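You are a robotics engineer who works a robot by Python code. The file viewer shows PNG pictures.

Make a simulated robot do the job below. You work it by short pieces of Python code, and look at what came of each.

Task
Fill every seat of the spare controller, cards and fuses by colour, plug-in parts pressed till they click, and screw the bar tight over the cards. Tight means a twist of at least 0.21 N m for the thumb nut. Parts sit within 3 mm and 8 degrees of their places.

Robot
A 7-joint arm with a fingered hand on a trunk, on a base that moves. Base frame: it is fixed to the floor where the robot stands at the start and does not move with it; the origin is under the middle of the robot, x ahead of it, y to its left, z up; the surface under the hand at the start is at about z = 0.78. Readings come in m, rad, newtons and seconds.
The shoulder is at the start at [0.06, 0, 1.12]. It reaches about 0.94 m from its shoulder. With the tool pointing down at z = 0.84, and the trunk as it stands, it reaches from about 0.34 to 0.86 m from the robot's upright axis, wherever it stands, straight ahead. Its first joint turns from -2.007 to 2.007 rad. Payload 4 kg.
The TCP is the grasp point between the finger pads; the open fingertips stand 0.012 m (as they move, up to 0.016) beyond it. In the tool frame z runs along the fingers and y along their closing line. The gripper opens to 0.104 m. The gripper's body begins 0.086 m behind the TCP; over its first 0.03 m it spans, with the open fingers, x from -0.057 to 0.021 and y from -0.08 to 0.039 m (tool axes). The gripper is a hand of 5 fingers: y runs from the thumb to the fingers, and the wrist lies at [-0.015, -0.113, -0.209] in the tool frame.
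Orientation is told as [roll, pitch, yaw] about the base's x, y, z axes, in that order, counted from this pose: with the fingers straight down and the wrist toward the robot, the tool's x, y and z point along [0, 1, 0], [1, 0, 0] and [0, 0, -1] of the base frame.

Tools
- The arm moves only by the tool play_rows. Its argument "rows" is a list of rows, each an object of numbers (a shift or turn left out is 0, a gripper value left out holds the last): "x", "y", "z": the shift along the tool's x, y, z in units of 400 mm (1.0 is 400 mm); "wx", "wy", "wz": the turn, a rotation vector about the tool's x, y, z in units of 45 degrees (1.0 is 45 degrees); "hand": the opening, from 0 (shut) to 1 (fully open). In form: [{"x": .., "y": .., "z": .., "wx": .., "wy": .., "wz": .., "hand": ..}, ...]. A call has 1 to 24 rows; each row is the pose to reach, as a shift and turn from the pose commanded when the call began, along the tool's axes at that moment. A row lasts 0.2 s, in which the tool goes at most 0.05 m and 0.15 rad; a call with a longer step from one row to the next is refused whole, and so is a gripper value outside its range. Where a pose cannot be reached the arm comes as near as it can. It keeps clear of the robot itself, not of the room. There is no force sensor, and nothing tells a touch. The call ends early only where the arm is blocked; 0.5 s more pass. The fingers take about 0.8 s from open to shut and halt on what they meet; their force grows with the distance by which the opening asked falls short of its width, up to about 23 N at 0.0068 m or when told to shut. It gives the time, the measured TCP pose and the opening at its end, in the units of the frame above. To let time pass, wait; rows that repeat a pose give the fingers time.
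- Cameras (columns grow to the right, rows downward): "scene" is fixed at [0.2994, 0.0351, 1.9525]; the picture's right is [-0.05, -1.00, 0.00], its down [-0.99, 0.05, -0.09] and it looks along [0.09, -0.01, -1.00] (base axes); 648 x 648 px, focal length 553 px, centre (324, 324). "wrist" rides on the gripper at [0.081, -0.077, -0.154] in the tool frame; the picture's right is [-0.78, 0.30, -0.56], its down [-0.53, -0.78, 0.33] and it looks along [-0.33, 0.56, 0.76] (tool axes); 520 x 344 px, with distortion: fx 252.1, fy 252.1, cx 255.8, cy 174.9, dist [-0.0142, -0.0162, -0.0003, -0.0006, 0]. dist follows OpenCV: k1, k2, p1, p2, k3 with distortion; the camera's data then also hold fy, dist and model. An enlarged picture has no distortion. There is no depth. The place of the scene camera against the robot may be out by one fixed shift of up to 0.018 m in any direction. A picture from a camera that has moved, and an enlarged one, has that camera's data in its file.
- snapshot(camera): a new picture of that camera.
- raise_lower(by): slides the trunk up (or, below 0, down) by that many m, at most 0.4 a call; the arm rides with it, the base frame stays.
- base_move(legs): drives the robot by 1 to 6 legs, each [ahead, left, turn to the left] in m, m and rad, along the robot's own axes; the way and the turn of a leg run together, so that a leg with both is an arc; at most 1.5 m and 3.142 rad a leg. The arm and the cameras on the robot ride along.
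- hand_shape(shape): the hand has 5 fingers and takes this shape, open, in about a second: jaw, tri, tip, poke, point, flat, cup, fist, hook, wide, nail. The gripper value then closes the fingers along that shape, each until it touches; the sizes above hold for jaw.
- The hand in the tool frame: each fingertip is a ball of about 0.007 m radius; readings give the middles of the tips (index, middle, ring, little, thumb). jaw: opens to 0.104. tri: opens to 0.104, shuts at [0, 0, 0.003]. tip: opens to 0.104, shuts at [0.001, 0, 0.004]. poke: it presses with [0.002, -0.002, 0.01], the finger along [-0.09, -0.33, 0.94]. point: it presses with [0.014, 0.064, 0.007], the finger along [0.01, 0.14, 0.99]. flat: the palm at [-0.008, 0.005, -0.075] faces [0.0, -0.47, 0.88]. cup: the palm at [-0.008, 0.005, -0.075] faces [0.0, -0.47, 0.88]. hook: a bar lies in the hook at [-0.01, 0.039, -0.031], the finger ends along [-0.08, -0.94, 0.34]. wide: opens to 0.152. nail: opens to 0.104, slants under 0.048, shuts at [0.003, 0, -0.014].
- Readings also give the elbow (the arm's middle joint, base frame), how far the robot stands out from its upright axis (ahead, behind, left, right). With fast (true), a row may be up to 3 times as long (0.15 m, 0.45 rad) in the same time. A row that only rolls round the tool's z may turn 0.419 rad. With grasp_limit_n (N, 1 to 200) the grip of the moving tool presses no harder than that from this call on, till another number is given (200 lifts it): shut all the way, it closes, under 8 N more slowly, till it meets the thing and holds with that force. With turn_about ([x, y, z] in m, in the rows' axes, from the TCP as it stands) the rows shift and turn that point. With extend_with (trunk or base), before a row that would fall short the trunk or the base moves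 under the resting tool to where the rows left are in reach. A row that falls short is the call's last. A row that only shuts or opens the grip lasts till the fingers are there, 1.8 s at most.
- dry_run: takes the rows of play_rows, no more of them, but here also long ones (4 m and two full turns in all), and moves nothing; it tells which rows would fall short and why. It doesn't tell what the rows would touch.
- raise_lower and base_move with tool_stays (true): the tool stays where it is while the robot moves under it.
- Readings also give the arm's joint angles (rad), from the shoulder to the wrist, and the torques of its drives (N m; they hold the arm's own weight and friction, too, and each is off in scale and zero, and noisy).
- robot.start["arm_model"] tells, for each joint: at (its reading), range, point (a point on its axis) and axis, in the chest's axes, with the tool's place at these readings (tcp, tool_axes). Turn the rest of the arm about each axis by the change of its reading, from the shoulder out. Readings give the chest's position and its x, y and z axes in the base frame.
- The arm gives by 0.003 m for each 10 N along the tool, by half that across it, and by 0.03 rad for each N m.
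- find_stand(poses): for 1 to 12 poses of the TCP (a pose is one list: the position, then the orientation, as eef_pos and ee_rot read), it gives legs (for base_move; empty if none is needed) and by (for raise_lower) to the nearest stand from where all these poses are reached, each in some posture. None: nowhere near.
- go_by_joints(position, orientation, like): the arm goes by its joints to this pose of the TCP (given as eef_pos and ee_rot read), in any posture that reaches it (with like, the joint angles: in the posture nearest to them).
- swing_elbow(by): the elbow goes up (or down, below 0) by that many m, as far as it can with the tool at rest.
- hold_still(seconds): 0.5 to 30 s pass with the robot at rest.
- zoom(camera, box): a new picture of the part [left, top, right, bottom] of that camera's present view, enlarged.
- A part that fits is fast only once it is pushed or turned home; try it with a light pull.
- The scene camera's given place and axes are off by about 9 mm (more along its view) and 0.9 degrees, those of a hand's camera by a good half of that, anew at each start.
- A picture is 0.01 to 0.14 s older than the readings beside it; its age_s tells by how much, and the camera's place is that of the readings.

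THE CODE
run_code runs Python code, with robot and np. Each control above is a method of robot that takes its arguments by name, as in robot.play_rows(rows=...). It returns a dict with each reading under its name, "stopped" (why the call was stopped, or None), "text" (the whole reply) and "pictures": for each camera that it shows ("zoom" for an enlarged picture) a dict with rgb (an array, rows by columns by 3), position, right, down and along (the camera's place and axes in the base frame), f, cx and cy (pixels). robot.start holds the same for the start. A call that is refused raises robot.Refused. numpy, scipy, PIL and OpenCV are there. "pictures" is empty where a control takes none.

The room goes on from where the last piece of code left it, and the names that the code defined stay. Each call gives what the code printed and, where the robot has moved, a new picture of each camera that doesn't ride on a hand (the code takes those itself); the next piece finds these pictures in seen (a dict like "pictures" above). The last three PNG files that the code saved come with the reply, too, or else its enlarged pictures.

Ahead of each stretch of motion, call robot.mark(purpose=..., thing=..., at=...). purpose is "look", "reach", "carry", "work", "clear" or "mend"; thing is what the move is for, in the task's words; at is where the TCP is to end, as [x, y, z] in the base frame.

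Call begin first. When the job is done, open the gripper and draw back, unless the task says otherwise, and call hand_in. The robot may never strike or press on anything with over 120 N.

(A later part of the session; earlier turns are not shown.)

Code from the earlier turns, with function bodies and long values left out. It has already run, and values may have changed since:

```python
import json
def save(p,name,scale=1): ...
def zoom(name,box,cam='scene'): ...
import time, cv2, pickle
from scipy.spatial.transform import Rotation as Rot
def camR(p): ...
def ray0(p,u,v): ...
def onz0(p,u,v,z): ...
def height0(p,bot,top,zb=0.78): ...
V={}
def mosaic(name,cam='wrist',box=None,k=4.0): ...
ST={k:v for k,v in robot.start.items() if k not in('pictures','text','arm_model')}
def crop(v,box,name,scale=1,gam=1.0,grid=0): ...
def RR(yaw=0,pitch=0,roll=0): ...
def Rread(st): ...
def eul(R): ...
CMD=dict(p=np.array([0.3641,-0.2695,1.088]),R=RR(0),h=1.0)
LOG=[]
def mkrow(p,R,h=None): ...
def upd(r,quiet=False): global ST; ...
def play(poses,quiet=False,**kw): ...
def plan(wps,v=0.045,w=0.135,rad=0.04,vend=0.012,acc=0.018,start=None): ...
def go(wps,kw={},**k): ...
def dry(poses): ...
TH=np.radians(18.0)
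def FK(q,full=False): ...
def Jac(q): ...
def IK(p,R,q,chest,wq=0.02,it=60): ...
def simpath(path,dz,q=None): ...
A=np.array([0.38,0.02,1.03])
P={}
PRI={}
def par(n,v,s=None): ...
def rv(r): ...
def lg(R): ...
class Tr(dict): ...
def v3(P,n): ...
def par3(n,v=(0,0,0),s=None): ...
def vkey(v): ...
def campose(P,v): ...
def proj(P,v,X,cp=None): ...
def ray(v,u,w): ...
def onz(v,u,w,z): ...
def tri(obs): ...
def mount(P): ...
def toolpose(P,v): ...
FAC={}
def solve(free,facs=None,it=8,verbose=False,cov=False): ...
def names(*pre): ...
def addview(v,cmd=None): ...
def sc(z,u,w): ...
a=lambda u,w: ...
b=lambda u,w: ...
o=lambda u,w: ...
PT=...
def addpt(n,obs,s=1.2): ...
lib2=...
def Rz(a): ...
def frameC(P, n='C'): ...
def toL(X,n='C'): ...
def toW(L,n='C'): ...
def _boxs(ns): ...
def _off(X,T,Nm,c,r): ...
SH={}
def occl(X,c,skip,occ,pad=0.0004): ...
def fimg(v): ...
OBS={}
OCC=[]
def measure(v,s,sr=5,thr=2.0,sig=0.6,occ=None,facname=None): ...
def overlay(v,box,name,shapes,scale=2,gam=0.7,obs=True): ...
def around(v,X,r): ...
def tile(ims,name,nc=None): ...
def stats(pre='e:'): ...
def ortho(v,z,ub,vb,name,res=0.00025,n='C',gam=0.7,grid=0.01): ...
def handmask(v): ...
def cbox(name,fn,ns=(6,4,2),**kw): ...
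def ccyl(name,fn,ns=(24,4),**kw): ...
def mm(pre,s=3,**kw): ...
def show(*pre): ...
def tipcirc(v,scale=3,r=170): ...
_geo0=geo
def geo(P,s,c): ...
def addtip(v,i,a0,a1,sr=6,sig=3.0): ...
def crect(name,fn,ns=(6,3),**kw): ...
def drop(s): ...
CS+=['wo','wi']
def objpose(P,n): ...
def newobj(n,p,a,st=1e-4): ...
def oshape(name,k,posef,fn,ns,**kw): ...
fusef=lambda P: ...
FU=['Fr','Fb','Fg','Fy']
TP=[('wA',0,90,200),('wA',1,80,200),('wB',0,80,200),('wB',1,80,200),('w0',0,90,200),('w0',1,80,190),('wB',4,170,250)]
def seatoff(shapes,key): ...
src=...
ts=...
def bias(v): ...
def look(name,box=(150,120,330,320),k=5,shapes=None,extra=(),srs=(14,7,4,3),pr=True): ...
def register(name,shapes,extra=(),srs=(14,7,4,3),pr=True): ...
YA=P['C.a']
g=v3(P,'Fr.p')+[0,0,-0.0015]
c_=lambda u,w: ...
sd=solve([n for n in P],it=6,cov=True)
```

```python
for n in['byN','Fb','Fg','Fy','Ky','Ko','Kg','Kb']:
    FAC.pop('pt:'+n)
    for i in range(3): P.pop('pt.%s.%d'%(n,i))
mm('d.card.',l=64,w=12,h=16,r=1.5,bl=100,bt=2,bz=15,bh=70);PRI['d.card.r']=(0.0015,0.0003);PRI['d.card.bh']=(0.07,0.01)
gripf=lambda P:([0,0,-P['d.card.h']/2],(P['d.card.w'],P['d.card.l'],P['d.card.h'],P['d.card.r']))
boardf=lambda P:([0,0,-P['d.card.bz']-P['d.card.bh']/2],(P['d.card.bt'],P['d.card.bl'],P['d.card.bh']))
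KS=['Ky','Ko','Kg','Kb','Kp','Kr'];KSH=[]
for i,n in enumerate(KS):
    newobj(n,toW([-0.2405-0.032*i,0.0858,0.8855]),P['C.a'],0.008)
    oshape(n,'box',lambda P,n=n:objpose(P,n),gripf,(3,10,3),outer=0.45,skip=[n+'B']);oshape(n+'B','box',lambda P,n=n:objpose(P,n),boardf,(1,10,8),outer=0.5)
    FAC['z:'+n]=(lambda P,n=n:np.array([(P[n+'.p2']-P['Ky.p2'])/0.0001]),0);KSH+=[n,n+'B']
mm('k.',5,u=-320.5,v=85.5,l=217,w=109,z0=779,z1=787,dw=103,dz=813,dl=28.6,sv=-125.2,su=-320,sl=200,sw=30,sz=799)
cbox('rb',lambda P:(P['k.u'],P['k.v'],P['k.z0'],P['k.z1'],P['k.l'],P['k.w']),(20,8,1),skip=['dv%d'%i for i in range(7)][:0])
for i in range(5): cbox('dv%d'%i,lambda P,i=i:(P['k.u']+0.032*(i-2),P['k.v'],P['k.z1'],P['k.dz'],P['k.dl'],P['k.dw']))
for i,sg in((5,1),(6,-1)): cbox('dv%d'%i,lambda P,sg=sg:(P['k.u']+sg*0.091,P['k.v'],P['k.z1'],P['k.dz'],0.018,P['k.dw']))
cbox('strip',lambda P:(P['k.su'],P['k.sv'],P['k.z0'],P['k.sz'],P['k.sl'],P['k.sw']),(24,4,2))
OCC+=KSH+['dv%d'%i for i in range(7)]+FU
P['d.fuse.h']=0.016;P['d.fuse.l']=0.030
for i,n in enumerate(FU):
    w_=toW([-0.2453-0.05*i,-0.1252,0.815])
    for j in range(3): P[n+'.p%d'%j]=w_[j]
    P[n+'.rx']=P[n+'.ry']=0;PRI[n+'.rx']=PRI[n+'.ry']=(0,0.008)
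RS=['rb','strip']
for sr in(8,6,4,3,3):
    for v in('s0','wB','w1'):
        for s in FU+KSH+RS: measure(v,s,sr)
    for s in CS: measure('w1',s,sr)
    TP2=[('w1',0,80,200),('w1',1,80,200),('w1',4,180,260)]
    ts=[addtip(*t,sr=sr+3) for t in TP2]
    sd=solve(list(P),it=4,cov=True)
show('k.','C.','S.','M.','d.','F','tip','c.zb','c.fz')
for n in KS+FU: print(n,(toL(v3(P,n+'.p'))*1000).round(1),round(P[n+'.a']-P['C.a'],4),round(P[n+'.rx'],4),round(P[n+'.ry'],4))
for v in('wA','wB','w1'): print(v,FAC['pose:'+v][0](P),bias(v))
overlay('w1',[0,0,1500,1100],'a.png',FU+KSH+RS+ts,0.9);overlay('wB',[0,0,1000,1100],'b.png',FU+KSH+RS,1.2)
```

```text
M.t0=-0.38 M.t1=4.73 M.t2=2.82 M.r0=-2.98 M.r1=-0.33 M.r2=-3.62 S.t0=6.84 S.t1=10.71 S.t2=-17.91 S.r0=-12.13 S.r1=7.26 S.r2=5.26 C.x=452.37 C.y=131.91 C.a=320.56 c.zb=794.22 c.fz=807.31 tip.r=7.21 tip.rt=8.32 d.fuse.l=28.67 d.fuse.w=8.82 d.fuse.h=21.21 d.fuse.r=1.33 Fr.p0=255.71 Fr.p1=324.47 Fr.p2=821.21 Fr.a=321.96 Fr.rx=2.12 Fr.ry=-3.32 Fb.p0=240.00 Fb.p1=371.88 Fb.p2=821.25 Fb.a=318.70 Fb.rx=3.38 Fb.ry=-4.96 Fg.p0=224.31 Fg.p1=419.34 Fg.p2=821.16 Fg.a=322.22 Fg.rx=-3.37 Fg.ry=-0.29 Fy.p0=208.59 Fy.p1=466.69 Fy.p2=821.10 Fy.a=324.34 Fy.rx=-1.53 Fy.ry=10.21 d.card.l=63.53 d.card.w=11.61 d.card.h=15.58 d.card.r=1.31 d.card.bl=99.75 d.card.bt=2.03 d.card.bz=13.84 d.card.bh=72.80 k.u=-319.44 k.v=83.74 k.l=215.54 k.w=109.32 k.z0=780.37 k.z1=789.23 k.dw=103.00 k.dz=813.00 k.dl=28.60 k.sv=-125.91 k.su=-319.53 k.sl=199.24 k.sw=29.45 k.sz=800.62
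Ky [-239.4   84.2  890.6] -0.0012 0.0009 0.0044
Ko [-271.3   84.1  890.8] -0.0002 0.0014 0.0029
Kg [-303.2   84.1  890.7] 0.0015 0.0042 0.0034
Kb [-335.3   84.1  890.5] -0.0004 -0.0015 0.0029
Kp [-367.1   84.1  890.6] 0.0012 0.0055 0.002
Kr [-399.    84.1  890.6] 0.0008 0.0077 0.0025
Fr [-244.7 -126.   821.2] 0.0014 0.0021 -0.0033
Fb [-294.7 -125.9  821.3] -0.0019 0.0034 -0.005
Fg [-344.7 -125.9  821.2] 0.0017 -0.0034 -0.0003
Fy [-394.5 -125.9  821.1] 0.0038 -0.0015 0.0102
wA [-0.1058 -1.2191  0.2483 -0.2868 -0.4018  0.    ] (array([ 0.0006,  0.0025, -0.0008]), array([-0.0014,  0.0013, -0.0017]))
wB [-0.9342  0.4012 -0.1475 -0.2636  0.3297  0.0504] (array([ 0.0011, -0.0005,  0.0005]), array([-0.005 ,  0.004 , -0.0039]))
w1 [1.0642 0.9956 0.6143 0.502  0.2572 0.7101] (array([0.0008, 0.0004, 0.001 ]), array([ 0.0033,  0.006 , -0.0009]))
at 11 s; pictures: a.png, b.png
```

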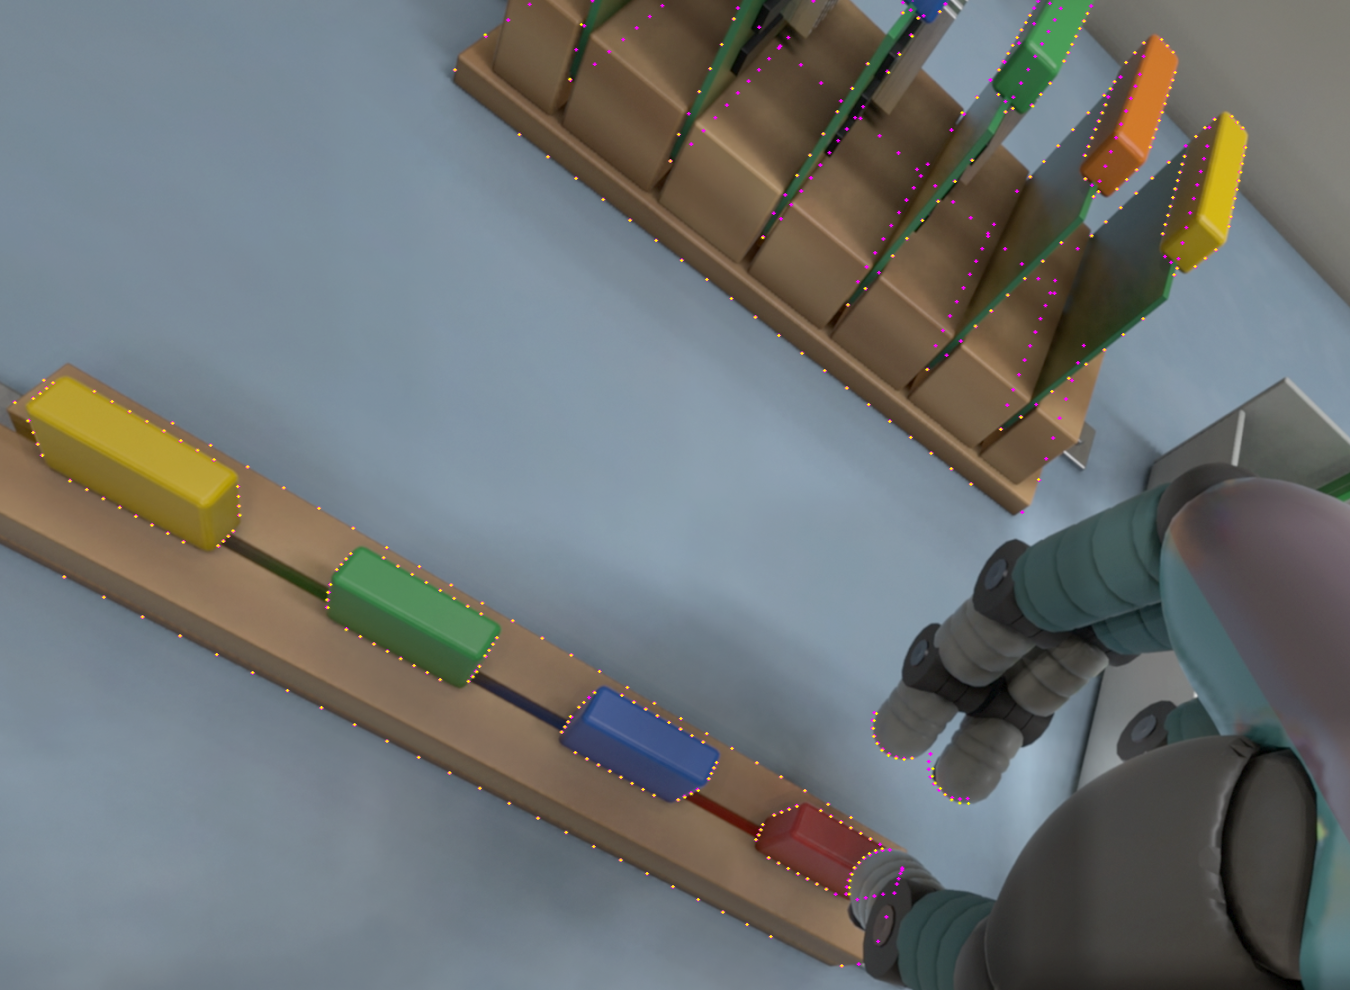

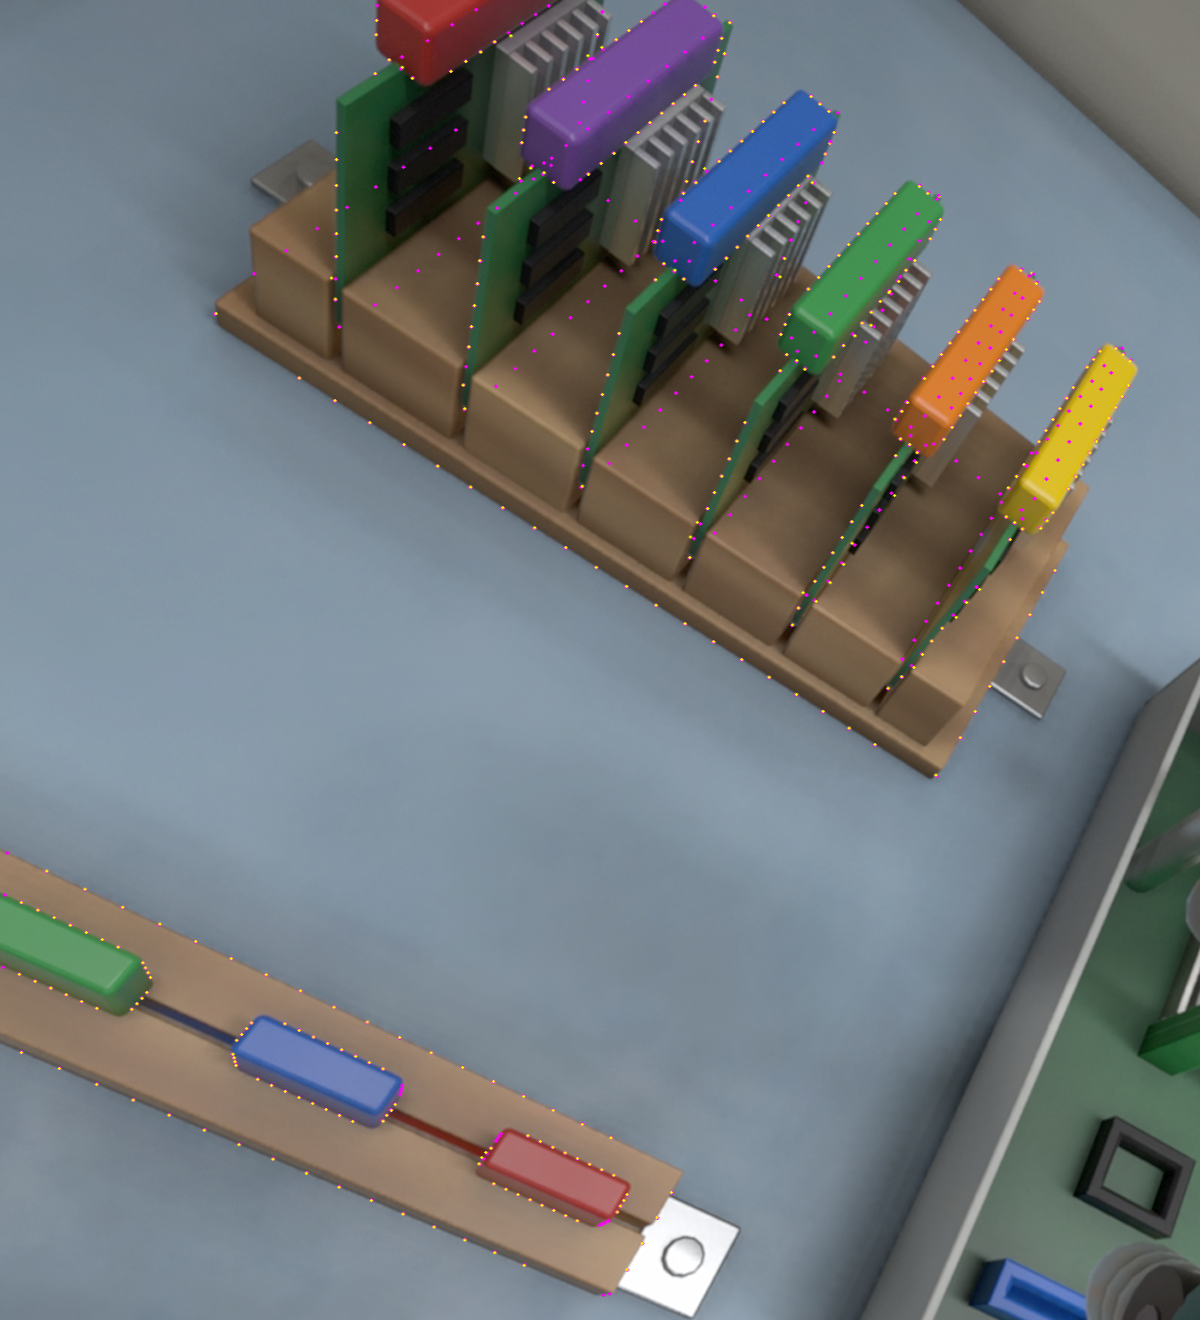

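```python
YA=P['C.a']
def cmdfor(p,R,b): return np.array(p)-b[0], rv(-b[1])@R
def hold(n=1,h=None): return [(CMD['p'].copy(),CMD['R'].copy(),h)]*n
def grip(h,**kw):
    r=play(hold(1,h),**kw); print('tips',r['fingertips'][0],r['fingertips'][1],r['fingertips'][4]); return r
b_=bias('w1')
gp,gR=cmdfor(v3(P,'Fr.p')+[0,0,-0.005],RR(YA),b_)
go([(gp,gR,0.2,0.015)])
r=grip(0.0)
look('w2',(0,60,330,320),4,FU[1:]+RS+KSH)
crop('w2',[800,480,1250,900],'a.png',2.2,0.7)
```

```text
t 12.5 pos [0.2543, 0.3231, 0.8142] rot [0.0, -0.002, 0.317] err mm [-0.6 -1.  -1. ] mrad [ 4.  4. -4.] gap 0.0213 stopped None tq [-0.39, -15.98, 0.82, 0.91, 0.1, -0.96, 0.08]
t 14.1 pos [0.256, 0.324, 0.8145] rot [0.0, -0.005, 0.319] err mm [ 1.1 -0.1 -0.7] mrad [ 5.  1. -2.] gap 0.0038 stopped None tq [-0.53, -16.11, 1.35, 1.91, 0.12, -0.37, 0.04]
tips [0.0084, 0.0094, 0.0038] [-0.0111, 0.0101, 0.0039] [-0.0003, -0.0092, 0.0029]
w2 n 147 med|r| 0.39 in 0.82 true-cmd mm [0.03 0.58 0.09] mrad [ 4.1  2.  -3.4] sd [0.06 0.15 0.07]
at 14 s; pictures: scene, a.png
```

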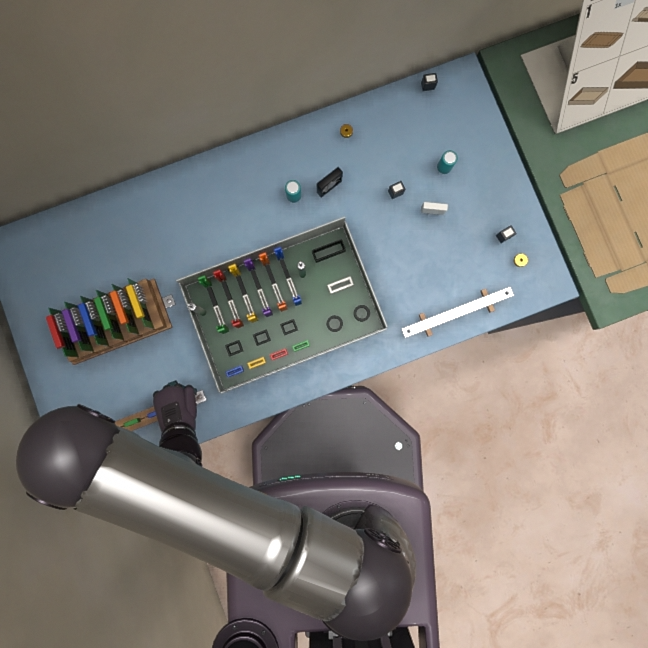

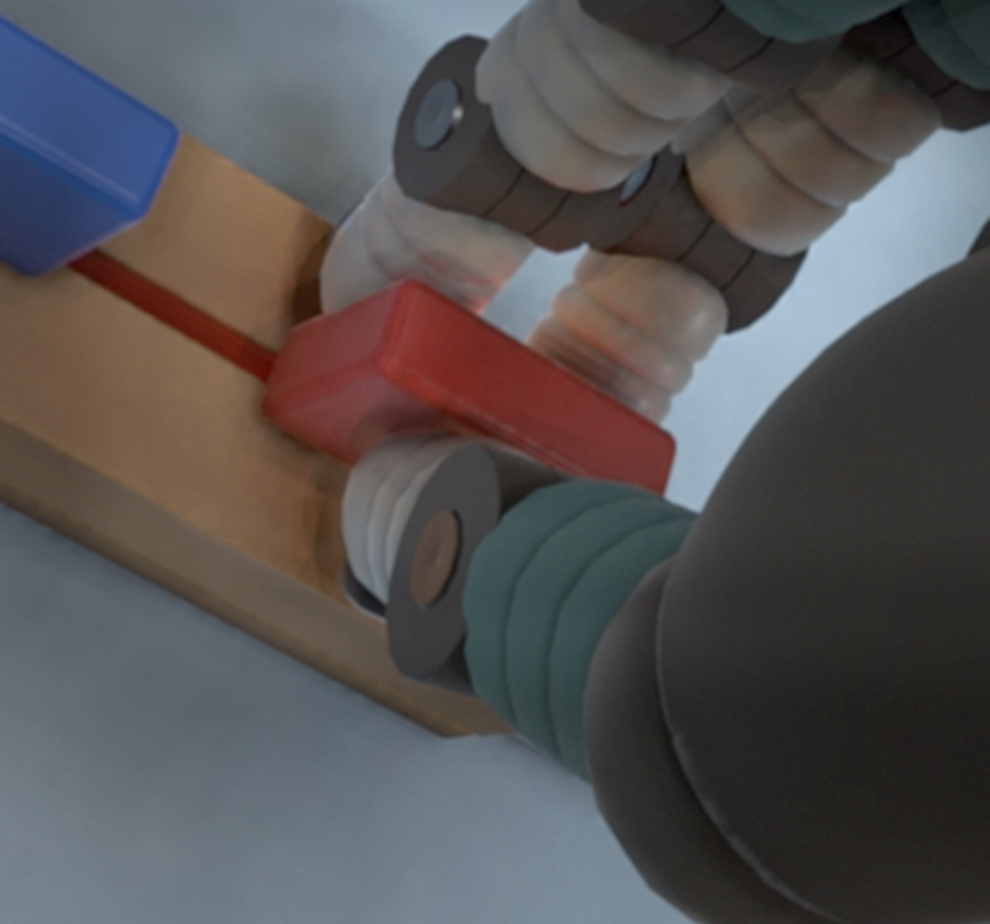

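```python
def thumbmask(v):
    q=V[v];k=q['f']/252.1;H,Wd=q['rgb'].shape[:2];m=np.zeros((H,Wd),np.uint8)
    cv=lambda x:(np.array(x,float)-[255.8,174.9])*k+[q['cx'],q['cy']]
    mt,mR=mount(P);pj=lambda t:(lambda y:y[:2]/y[2]*252.1+[255.8,174.9])((np.array(t)-mt)@mR)
    d=pj(q['state']['fingertips'][4])-pj([-0.0003,-0.0092,0.0029])
    o=lambda L:np.array(L)/2.2/4+[200,180]
    a_=o([(335,590),(335,490),(350,450),(410,425),(480,433),(560,467),(690,502)])+d*np.array([1,1,1,1,0.9,0.8,0.5])[:,None]
    b_=o([(730,430),(850,320),(990,245),(1400,200),(1400,1500),(500,1500),(540,770),(390,690)])+d*np.array([.3,.2,0,0,0,0,.7,1])[:,None]
    cv2.fillPoly(m,[cv(np.vstack([a_,b_])).astype(np.int32)],1)
    cv2.fillPoly(m,[cv([(320,135),(345,124),(540,124),(540,360),(320,360)]).astype(np.int32)],1)
    return m>0
HELD={}
def take(n,v,shapes,sp=0.001,sr=0.03):
    "object n is now in the hand; its pose in the tool frame comes from view v; shapes=[(kind,fn,ns,kw)]"
    p,R=toolpose(P,v);o,Ro=objpose(P,n);HELD.clear();HELD.update(n=n,R=R.T@Ro,shapes=shapes,k=n+'h')
    par3(n+'h.p',R.T@(o-p),sp);par3(n+'h.r',(0,0,0),sr)
    for s in list(OCC):
        if s==n or s==n+'B': OCC.remove(s)
def inhand(P,H=None):
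    H=H or HELD;return v3(P,H['k']+'.p'),rv(v3(P,H['k']+'.r'))@H['R']
def heldpose(P,v,H=None):
    p,R=toolpose(P,v);o,Ro=inhand(P,H);return p+R@o,R@Ro
def heldshapes(v):
    H=dict(HELD);out=[]
    for i,(k,fn,ns,kw) in enumerate(H['shapes']):
        s='%s%d%s'%(H['k'],i,v);oshape(s,k,lambda P:heldpose(P,v,H),fn,ns,**kw);out.append(s)
    return out
def fitheld(v,srs=(10,6,4,3),extra=(),facs=(),pr=True):
    hs=heldshapes(v);mk=V[v]['mask'];V[v]['mask']=thumbmask(v)
    for sr in srs:
        n=sum(measure(v,s,sr,occ=hs) for s in hs)
        fk=[k for k in FAC if k.startswith('e:%s:%s'%(v,HELD['k']))]
        sd=solve(names(HELD['k']+'.')+list(extra),fk+list(facs),it=6,cov=True)
    V[v]['mask']=mk
    r=np.concatenate([FAC[k][0](P)*OBS[k][3] for k in fk]);k=HELD['k']
    if pr: print('held n',n,'med|r| %.2f in %.2f'%(np.median(np.abs(r)),np.mean(np.abs(r)<1)),'p',(v3(P,k+'.p')*1000).round(2),'r',(v3(P,k+'.r')*1000).round(0),'sd',(v3(sd,k+'.p')*1000).round(2),(v3(sd,k+'.r')*1000).round(0))
    return hs
def seat(s):
    o,R,d=SH[s]['f'](P);return np.array([o[0],o[1],o[2]+(d[2] if SH[s]['k']=='box' else d[1])/2])
def toolfor(p,Ro):
    o,Rh=inhand(P);R=Ro@Rh.T;return np.array(p)-R@o,R
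RC=lambda:frameC(P)[1]
take('Fr','w2',[('box',fusef,(10,5,6),dict(outer=0.45))])
hs=fitheld('w2')
tp,tR=toolfor(seat('fs2')+[0,0,0.0212+0.014+0.006],RC())
print(tp,eul(tR))
robot.mark(purpose='carry',thing='red fuse',at=(tp-[0,0,0.02]).tolist())
tp,tR=cmdfor(tp,RR(YA),bias('w2'))
go([(CMD['p']+[0,0,0.022],None,0,0.02),(np.r_[CMD['p'][:2],0.89],None,0),(np.r_[tp[:2],0.89],tR,0),(tp,tR,0,0.025)],rad=0.03)
look('w3',(0,0,330,344),4,CS)
hs=fitheld('w3')
overlay('w3',[0,0,1320,1376],'a.png',CS+hs,0.8);overlay('w3',[750,720,1200,1100],'b.png',CS+hs,2.5)
```

```text
held n 27 med|r| 0.16 in 0.85 p [-0.72  0.21 -6.38] r [-17.  -4.  -5.] sd [0.21 0.19 0.33] [6. 8. 6.]
[0.3456 0.1222 0.8421] [0.0022 0.0164 0.3119]
t 15.4 pos [0.2789, 0.2697, 0.8912] rot [-0.007, 0.001, 0.32] err mm [-66.7 148.   49.1] mrad [-3.  1. -4.] gap 0.0038 stopped None tq [0.31, -15.31, 0.13, 0.84, -0.08, -0.99, 0.09]
w3 n 8 med|r| 0.05 in 1.00 true-cmd mm [-67.48 149.05  48.21] mrad [-2.2 -3.2 -1.9] sd [0.95 0.69 0.87]
held n 27 med|r| 0.25 in 0.81 p [-0.15 -0.53 -7.8 ] r [-11.  -4. -12.] sd [0.23 0.2  0.35] [ 6. 10.  6.]
at 15 s; pictures: scene, a.png, b.png
```

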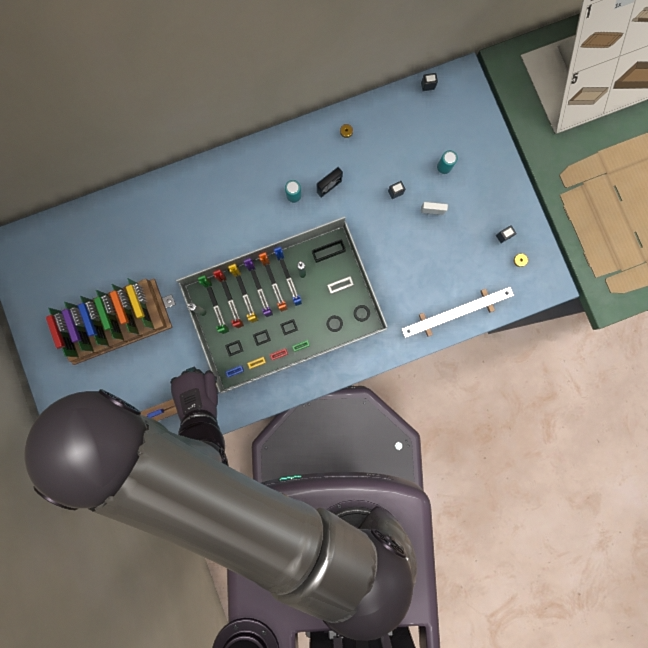

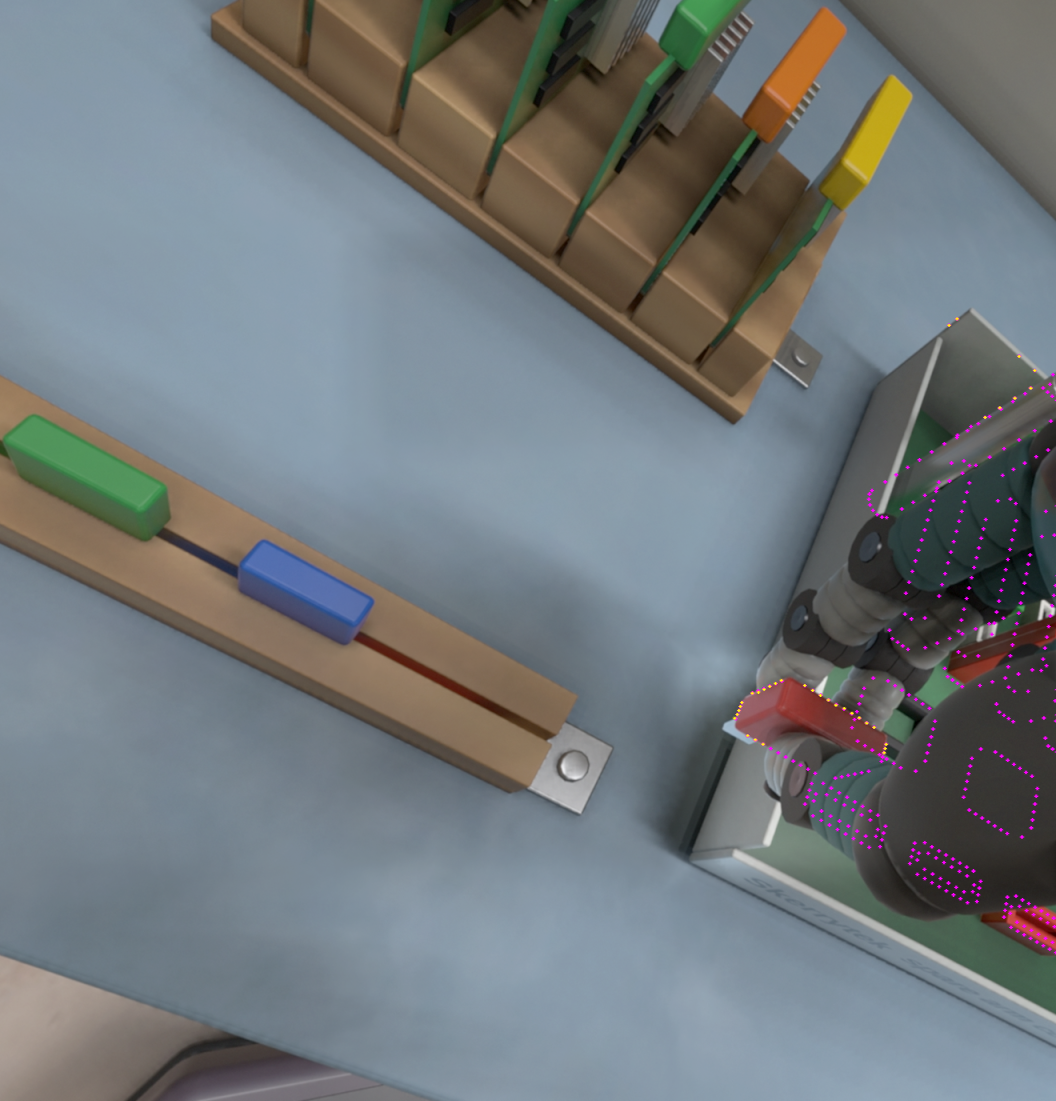

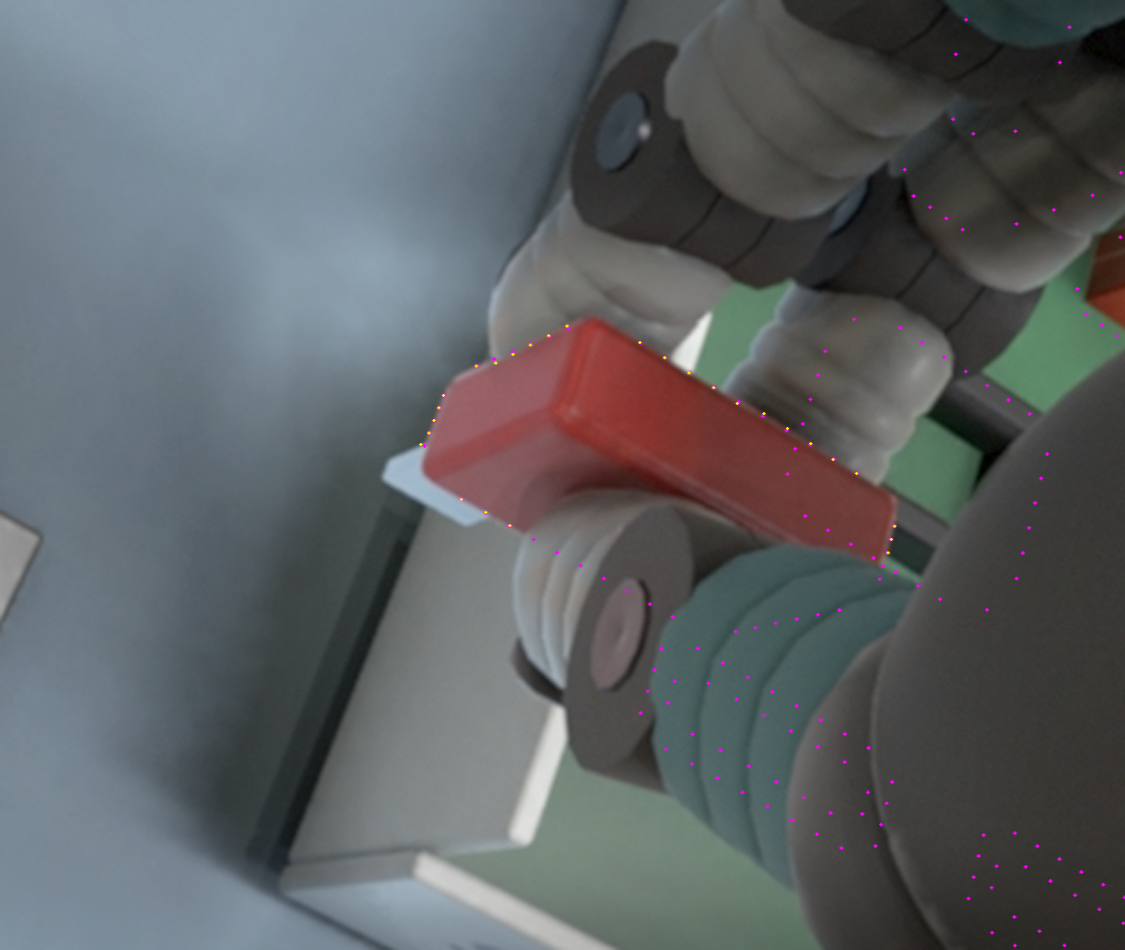

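```python
print(ST)
st0=(LOG[-2]['p'],LOG[-2]['R'],0)
pl=plan([(st0[0]+[0,0,0.022],None,0,0.02),(np.r_[st0[0][:2],0.89],None,0),(np.r_[tp[:2],0.89],tR,0),(tp,tR,0,0.025)],rad=0.03,start=st0)
for x in pl: print(x[0],eul(x[1]))
print(robot.dry_run(rows=[{'x':0}])['text'])
print(robot.dry_run(rows=[{'x':-0.03/0.4*k} for k in range(1,6)])['text'])
```

```text
{'stopped': None, 'time': 15.4, 'eef_pos': [0.2789, 0.2697, 0.8912], 'ee_rot': [-0.007, 0.001, 0.32], 'finger_gap': 0.0038, 'shape': 'tri', 'fingertips': [[0.0084, 0.0094, 0.0038], [-0.0109, 0.0095, 0.0045], [-0.0261, -0.0053, -0.0648], [-0.037, -0.005, -0.0714], [-0.0003, -0.0092, 0.0029]], 'joint angles': [-0.911, 1.061, 0.166, 2.253, 0.696, -0.867, -0.017], 'joint torques': [0.31, -15.31, 0.13, 0.84, -0.08, -0.99, 0.09], 'elbow': [0.2477, 0.2403, 1.4415], 'out of reach, approached as far as the arm can': "row 5 (row 5: the arm would meet the robot's body; short by 0.047 m and 0.0 rad)", "joints allow a turn about the tool's z of": [5.411, 0.0], 'trunk travel left (down, up)': [-0.85, 0.14], 'robot x, y, heading': [-0.001, -0.004, -0.002], 'stands out': [0.332, 0.276, 0.324, 0.276], 'chest position': [0.0004, 0.0029, 1.2703], 'chest axes': [[1.0, 0.0, -0.0011], [0.0, 1.0, -0.0018], [0.0011, 0.0018, 1.0]]}
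[0.2549 0.3241 0.833 ] [-0.005  -0.0046  0.3215]
[0.2549 0.3241 0.858 ] [-0.005  -0.0046  0.3215]
[0.2621 0.308  0.8895] [-0.005  -0.0043  0.3217]
[0.2801 0.2678 0.89  ] [-0.0049 -0.0035  0.3222]
[0.2982 0.2276 0.89  ] [-0.0048 -0.0027  0.3226]
[0.3162 0.1873 0.89  ] [-0.0047 -0.0019  0.3231]
[0.3338 0.1479 0.89  ] [-0.0046 -0.0011  0.3236]
[0.3446 0.1238 0.8803] [-0.0046 -0.0006  0.3239]
[0.3456 0.1217 0.8562] [-0.0046 -0.0006  0.3239]
[0.3456 0.1217 0.8421] [-0.0046 -0.0006  0.3239]
every row is in reach
fingertips at the last pose, as now bent (base frame): [[0.283, 0.281, 0.885], [0.289, 0.262, 0.885], [0.28, 0.244, 0.954], [0.283, 0.233, 0.961], [0.268, 0.266, 0.887]]
would fall short: row 1, 2, 3, 4, 5 (row 1: the arm would meet the robot's body; short by 0.03 m and 0.0 rad; another posture of the arm reaches the last pose; with extend_with the robot looks for a place from which the rows are in reach)
fingertips at the last pose, as now bent (base frame): [[0.33, 0.138, 0.886], [0.336, 0.119, 0.886], [0.327, 0.102, 0.955], [0.331, 0.091, 0.961], [0.316, 0.124, 0.888]]
at 15 s; pictures: scene
```

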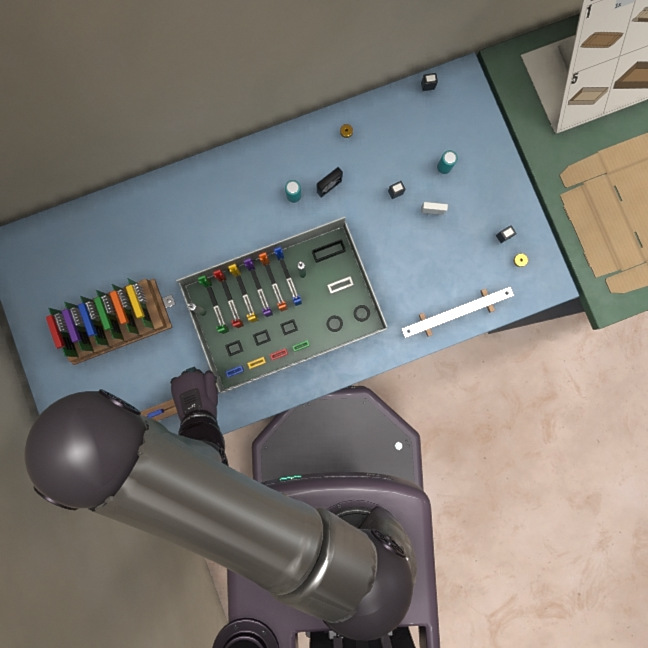

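```python
import re
def sync(pr=True):
    rng=np.random.default_rng(1);A_=[];B_=[];tp=np.array(ST['fingertips'])
    for d in([0,0,0],[.5,0,0],[-.5,0,0],[0,.5,0],[0,-.5,0],[0,0,-.3]):
        d=np.array(d,float)+rng.uniform(-.002,.002,3)
        t=robot.dry_run(rows=[dict(x=d[0]/.4,y=d[1]/.4,z=d[2]/.4)])['text']
        B_.append(np.array(json.loads(re.search(r'\(base frame\): (\[\[.*?\]\])',t).group(1))));A_.append(tp+d)
    A_=np.vstack(A_);B_=np.vstack(B_);R=Rot.align_vectors(B_-B_.mean(0),A_-A_.mean(0))[0].as_matrix();p=B_.mean(0)-R@A_.mean(0)
    if pr: print('sync',p,eul(R),'moved mm',((p-CMD['p'])*1000).round(2),'mrad',(lg(R@CMD['R'].T)*1000).round(1),'rms',(A_@R.T+p-B_).std()*1000)
    CMD['p']=p;CMD['R']=R
KEYS=set(robot.start.keys())|{"joints allow a turn about the tool's z of"}
def play(poses,quiet=False,check=True,**kw):
    n=len(poses)
    if check and n>1:
        idx=sorted(set(np.linspace(0,n-1,min(n,24)).round().astype(int)))
        t=robot.dry_run(rows=[mkrow(poses[i][0],poses[i][1]) for i in idx])['text']
        if 'every row is in reach' not in t: raise RuntimeError('dry: '+t)
    for i in range(0,n,24):
        ch=poses[i:i+24]
        r=robot.play_rows(rows=[mkrow(*x) for x in ch],**kw)
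        CMD['p']=np.array(ch[-1][0],float); CMD['R']=ch[-1][1].copy()
        hs=[x[2] for x in ch if x[2] is not None]
        if hs: CMD['h']=hs[-1]
        upd(r,quiet);ex={k:v for k,v in r.items() if k not in KEYS}
        if ex: print(ex)
        if r['stopped'] or any('reach' in k or 'block' in k for k in ex):
            sync(); raise RuntimeError('stopped: '+str(r['stopped']))
    return r
sync();V['w3']['cmd']=(CMD['p'].copy(),CMD['R'].copy())
register('w3',CS+FU[1:]+RS+KSH)
LW=lambda u,v,z:toW([u/1000,v/1000,z])
for i in range(4):
    s_=toL(seat('fs%d'%i))*1000
    print(i,end=' ');dry([(LW(-175,-84,0.885),RR(YA)),(LW(s_[0],-84,0.885),RR(YA)),(LW(s_[0],-104,0.845),RR(YA)),(LW(s_[0],-105,0.81),RR(YA))])
```

```text
sync [0.2767 0.2695 0.8896] [-0.0052 -0.0032  0.322 ] moved mm [-68.9  147.81  47.52] mrad [ 0.2 -2.6 -1.9] rms 0.5352786451851079
w3 n 277 med|r| 0.18 in 0.88 true-cmd mm [ 1.49  1.71 -0.16] mrad [-4.1  4.2 -1.5] sd [0.09 0.11 0.11]
0 every row is in reach
fingertips at the last pose, as now bent (base frame): [[0.321, 0.224, 0.806], [0.327, 0.205, 0.806], [0.318, 0.187, 0.875], [0.322, 0.176, 0.881], [0.307, 0.21, 0.808]]
1 every row is in reach
fingertips at the last pose, as now bent (base frame): [[0.336, 0.178, 0.806], [0.342, 0.159, 0.806], [0.333, 0.142, 0.875], [0.337, 0.13, 0.881], [0.322, 0.164, 0.808]]
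2 every row is in reach
fingertips at the last pose, as now bent (base frame): [[0.351, 0.133, 0.806], [0.357, 0.114, 0.806], [0.349, 0.096, 0.875], [0.352, 0.084, 0.881], [0.337, 0.118, 0.808]]
3 every row is in reach
fingertips at the last pose, as now bent (base frame): [[0.366, 0.087, 0.806], [0.373, 0.068, 0.806], [0.364, 0.05, 0.875], [0.368, 0.039, 0.881], [0.352, 0.073, 0.808]]
at 15 s; pictures: scene
```

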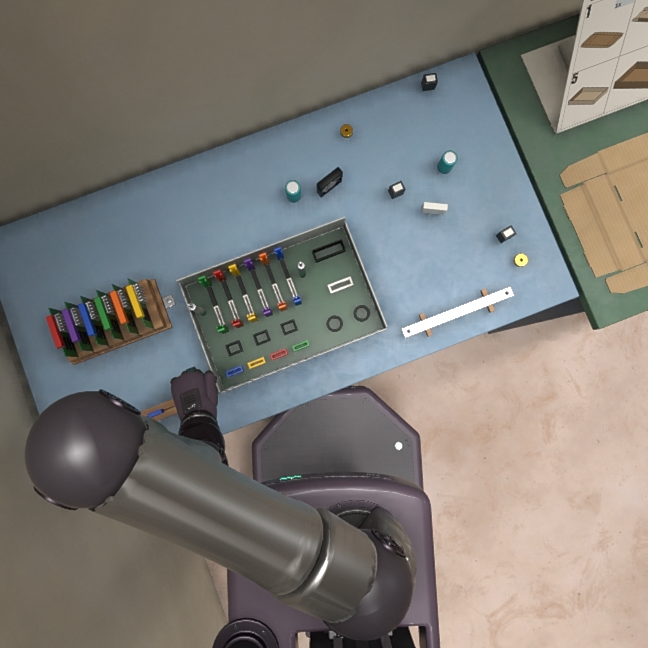

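```python
mm('d.fuse.',bl=24,bt=2.4,bh=12);PRI['d.fuse.bl']=(0.024,0.001);PRI['d.fuse.bt']=(0.0024,0.0004)
bladef=lambda P:([0,0,-P['d.fuse.h']-P['d.fuse.bh']/2],(P['d.fuse.bl'],P['d.fuse.bt'],P['d.fuse.bh']))
FSH=[('box',fusef,(10,5,6),dict(outer=0.45)),('box',bladef,(12,2,6),dict(outer=0.45))]
HELD['shapes']=FSH
hs=fitheld('w3',srs=(8,5,3),extra=['d.fuse.bl','d.fuse.bt','d.fuse.bh']);show('d.fuse')
BI=(np.array([0.0006,0.0006,0.0003]),np.array([0,0.003,-0.002]))
tp,tR=toolfor(seat('fs2')+[0,0,0.0212+0.013+0.005],RC());print(tp,eul(tR))
tp,tR=cmdfor(tp,RR(YA),BI)
go([(LW(-165,-86,0.885),None,0),(LW(-35,-90,0.88),tR,0),(tp+[0,0,0.012],tR,0),(tp,tR,0,0.012)],rad=0.03)
look('w4',(0,0,330,344),4,CS)
hs=fitheld('w4',extra=['d.fuse.bl','d.fuse.bt','d.fuse.bh']);show('d.fuse')
overlay('w4',[0,0,1320,1376],'a.png',CS+hs,0.8);overlay('w4',[750,720,1200,1100],'b.png',CS+hs,2.5)
```

```text
held n 34 med|r| 0.29 in 0.85 p [-0.1  -0.52 -7.79] r [-10.  -9. -10.] sd [0.22 0.2  0.35] [6. 9. 6.]
d.fuse.l=28.67 d.fuse.w=8.82 d.fuse.h=21.21 d.fuse.r=1.33 d.fuse.bl=22.74 d.fuse.bt=1.98 d.fuse.bh=12.15
[0.3465 0.1219 0.8387] [0.0073 0.0099 0.3068]
t 17.4 pos [0.3471, 0.1226, 0.839] rot [-0.003, -0.004, 0.322] err mm [1.2 1.3 0.6] mrad [-2. -2. -1.] gap 0.0038 stopped None tq [-0.76, -15.31, -0.33, 2.4, 0.21, -0.8, 0.03]
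w4 n 319 med|r| 0.44 in 0.79 true-cmd mm [ 0.45  1.9  -0.43] mrad [-0.1 -1.3 -0.4] sd [0.06 0.1  0.13]
held n 31 med|r| 0.41 in 0.77 p [-1.46  1.19 -7.29] r [ 74. -27.   1.] sd [0.26 0.28 0.48] [10. 10.  8.]
d.fuse.l=28.67 d.fuse.w=8.82 d.fuse.h=21.21 d.fuse.r=1.33 d.fuse.bl=22.90 d.fuse.bt=2.51 d.fuse.bh=10.85
at 17 s; pictures: scene, a.png, b.png
```

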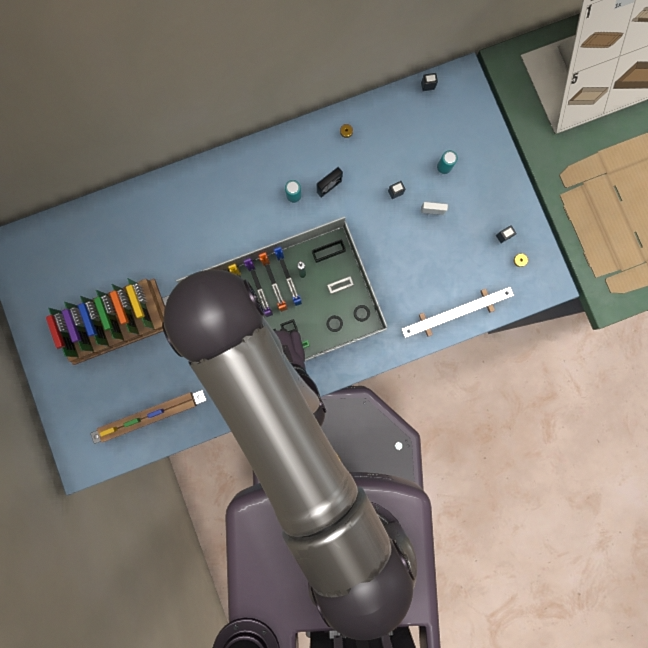

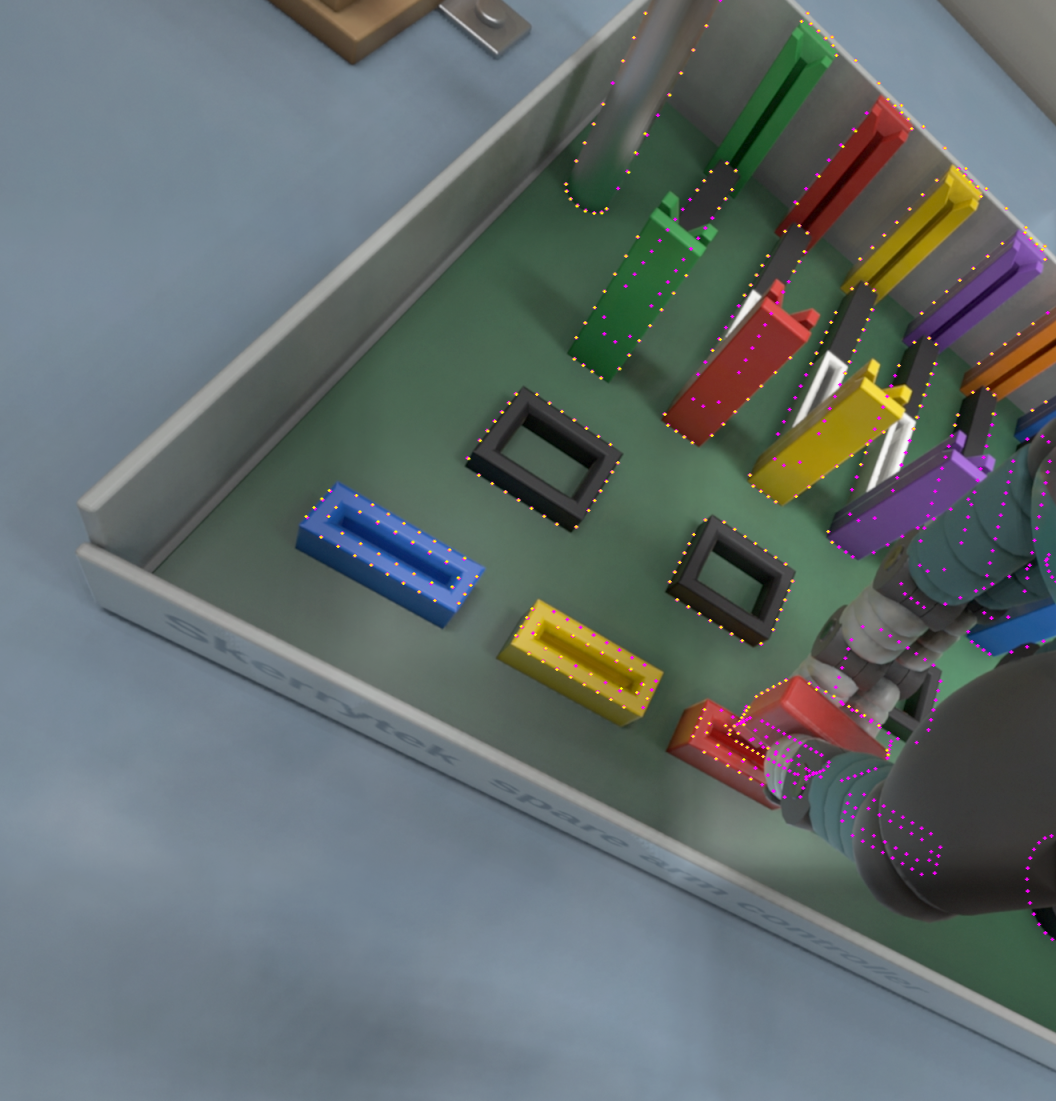

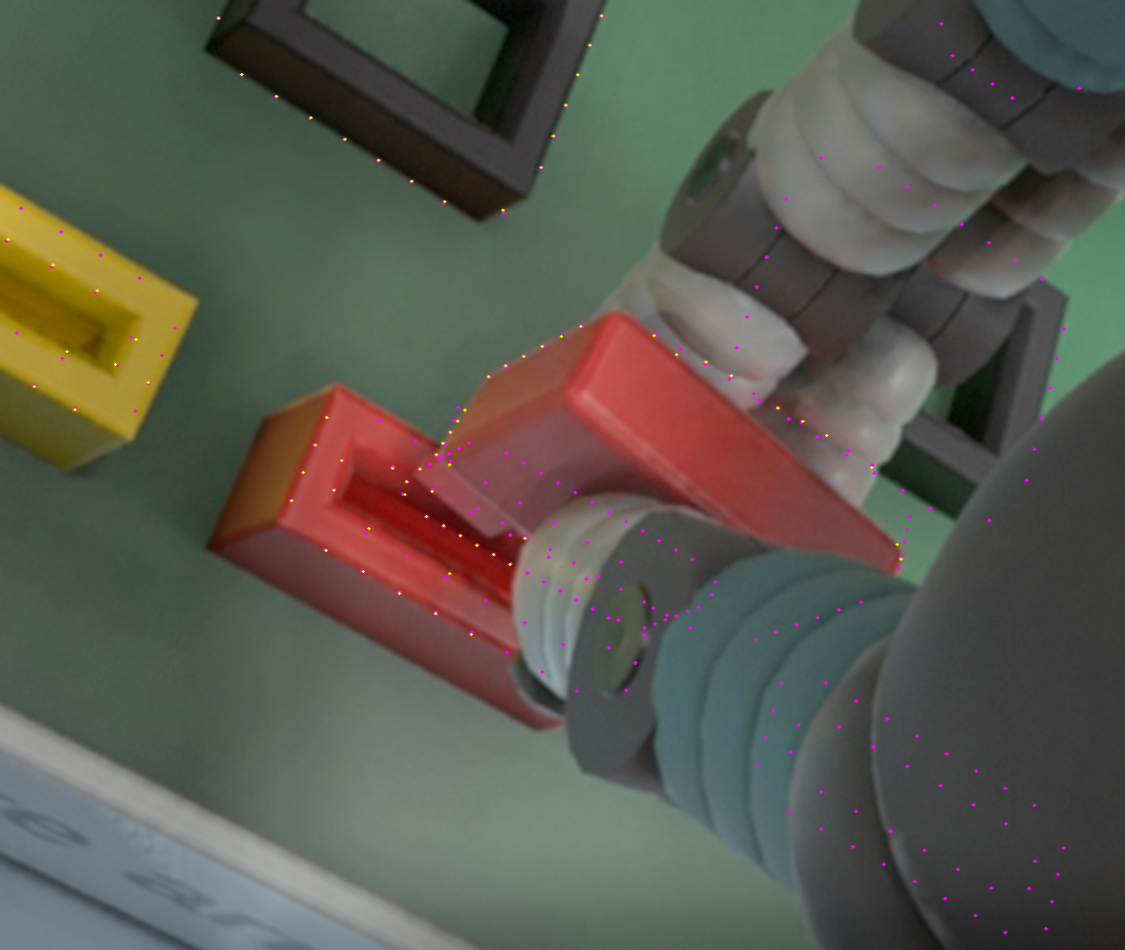

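```python
for l in LOG[-4:]: print(l['st']['time'],l['st']['fingertips'])
tile([crop('w3',[850,600,1250,1100],None,1.6,0.7,50),crop('w4',[850,600,1250,1100],None,1.6,0.7,50)],'a.png')
```

```text
12.5 [[0.0091, 0.017, 0.0039], [-0.009, 0.0179, 0.0042], [-0.0242, -0.0072, -0.0549], [-0.0364, -0.0083, -0.0609], [-0.0003, -0.0184, 0.0027]]
14.1 [[0.0084, 0.0094, 0.0038], [-0.0111, 0.0101, 0.0039], [-0.0248, -0.0073, -0.0614], [-0.0363, -0.0081, -0.0665], [-0.0003, -0.0092, 0.0029]]
15.4 [[0.0084, 0.0094, 0.0038], [-0.0109, 0.0095, 0.0045], [-0.0261, -0.0053, -0.0648], [-0.037, -0.005, -0.0714], [-0.0003, -0.0092, 0.0029]]
17.4 [[0.0023, 0.0094, 0.0043], [-0.0095, 0.007, 0.0029], [-0.0261, -0.0053, -0.0648], [-0.037, -0.005, -0.0714], [-0.0016, -0.0094, 0.0018]]
at 17 s; pictures: a.png
```

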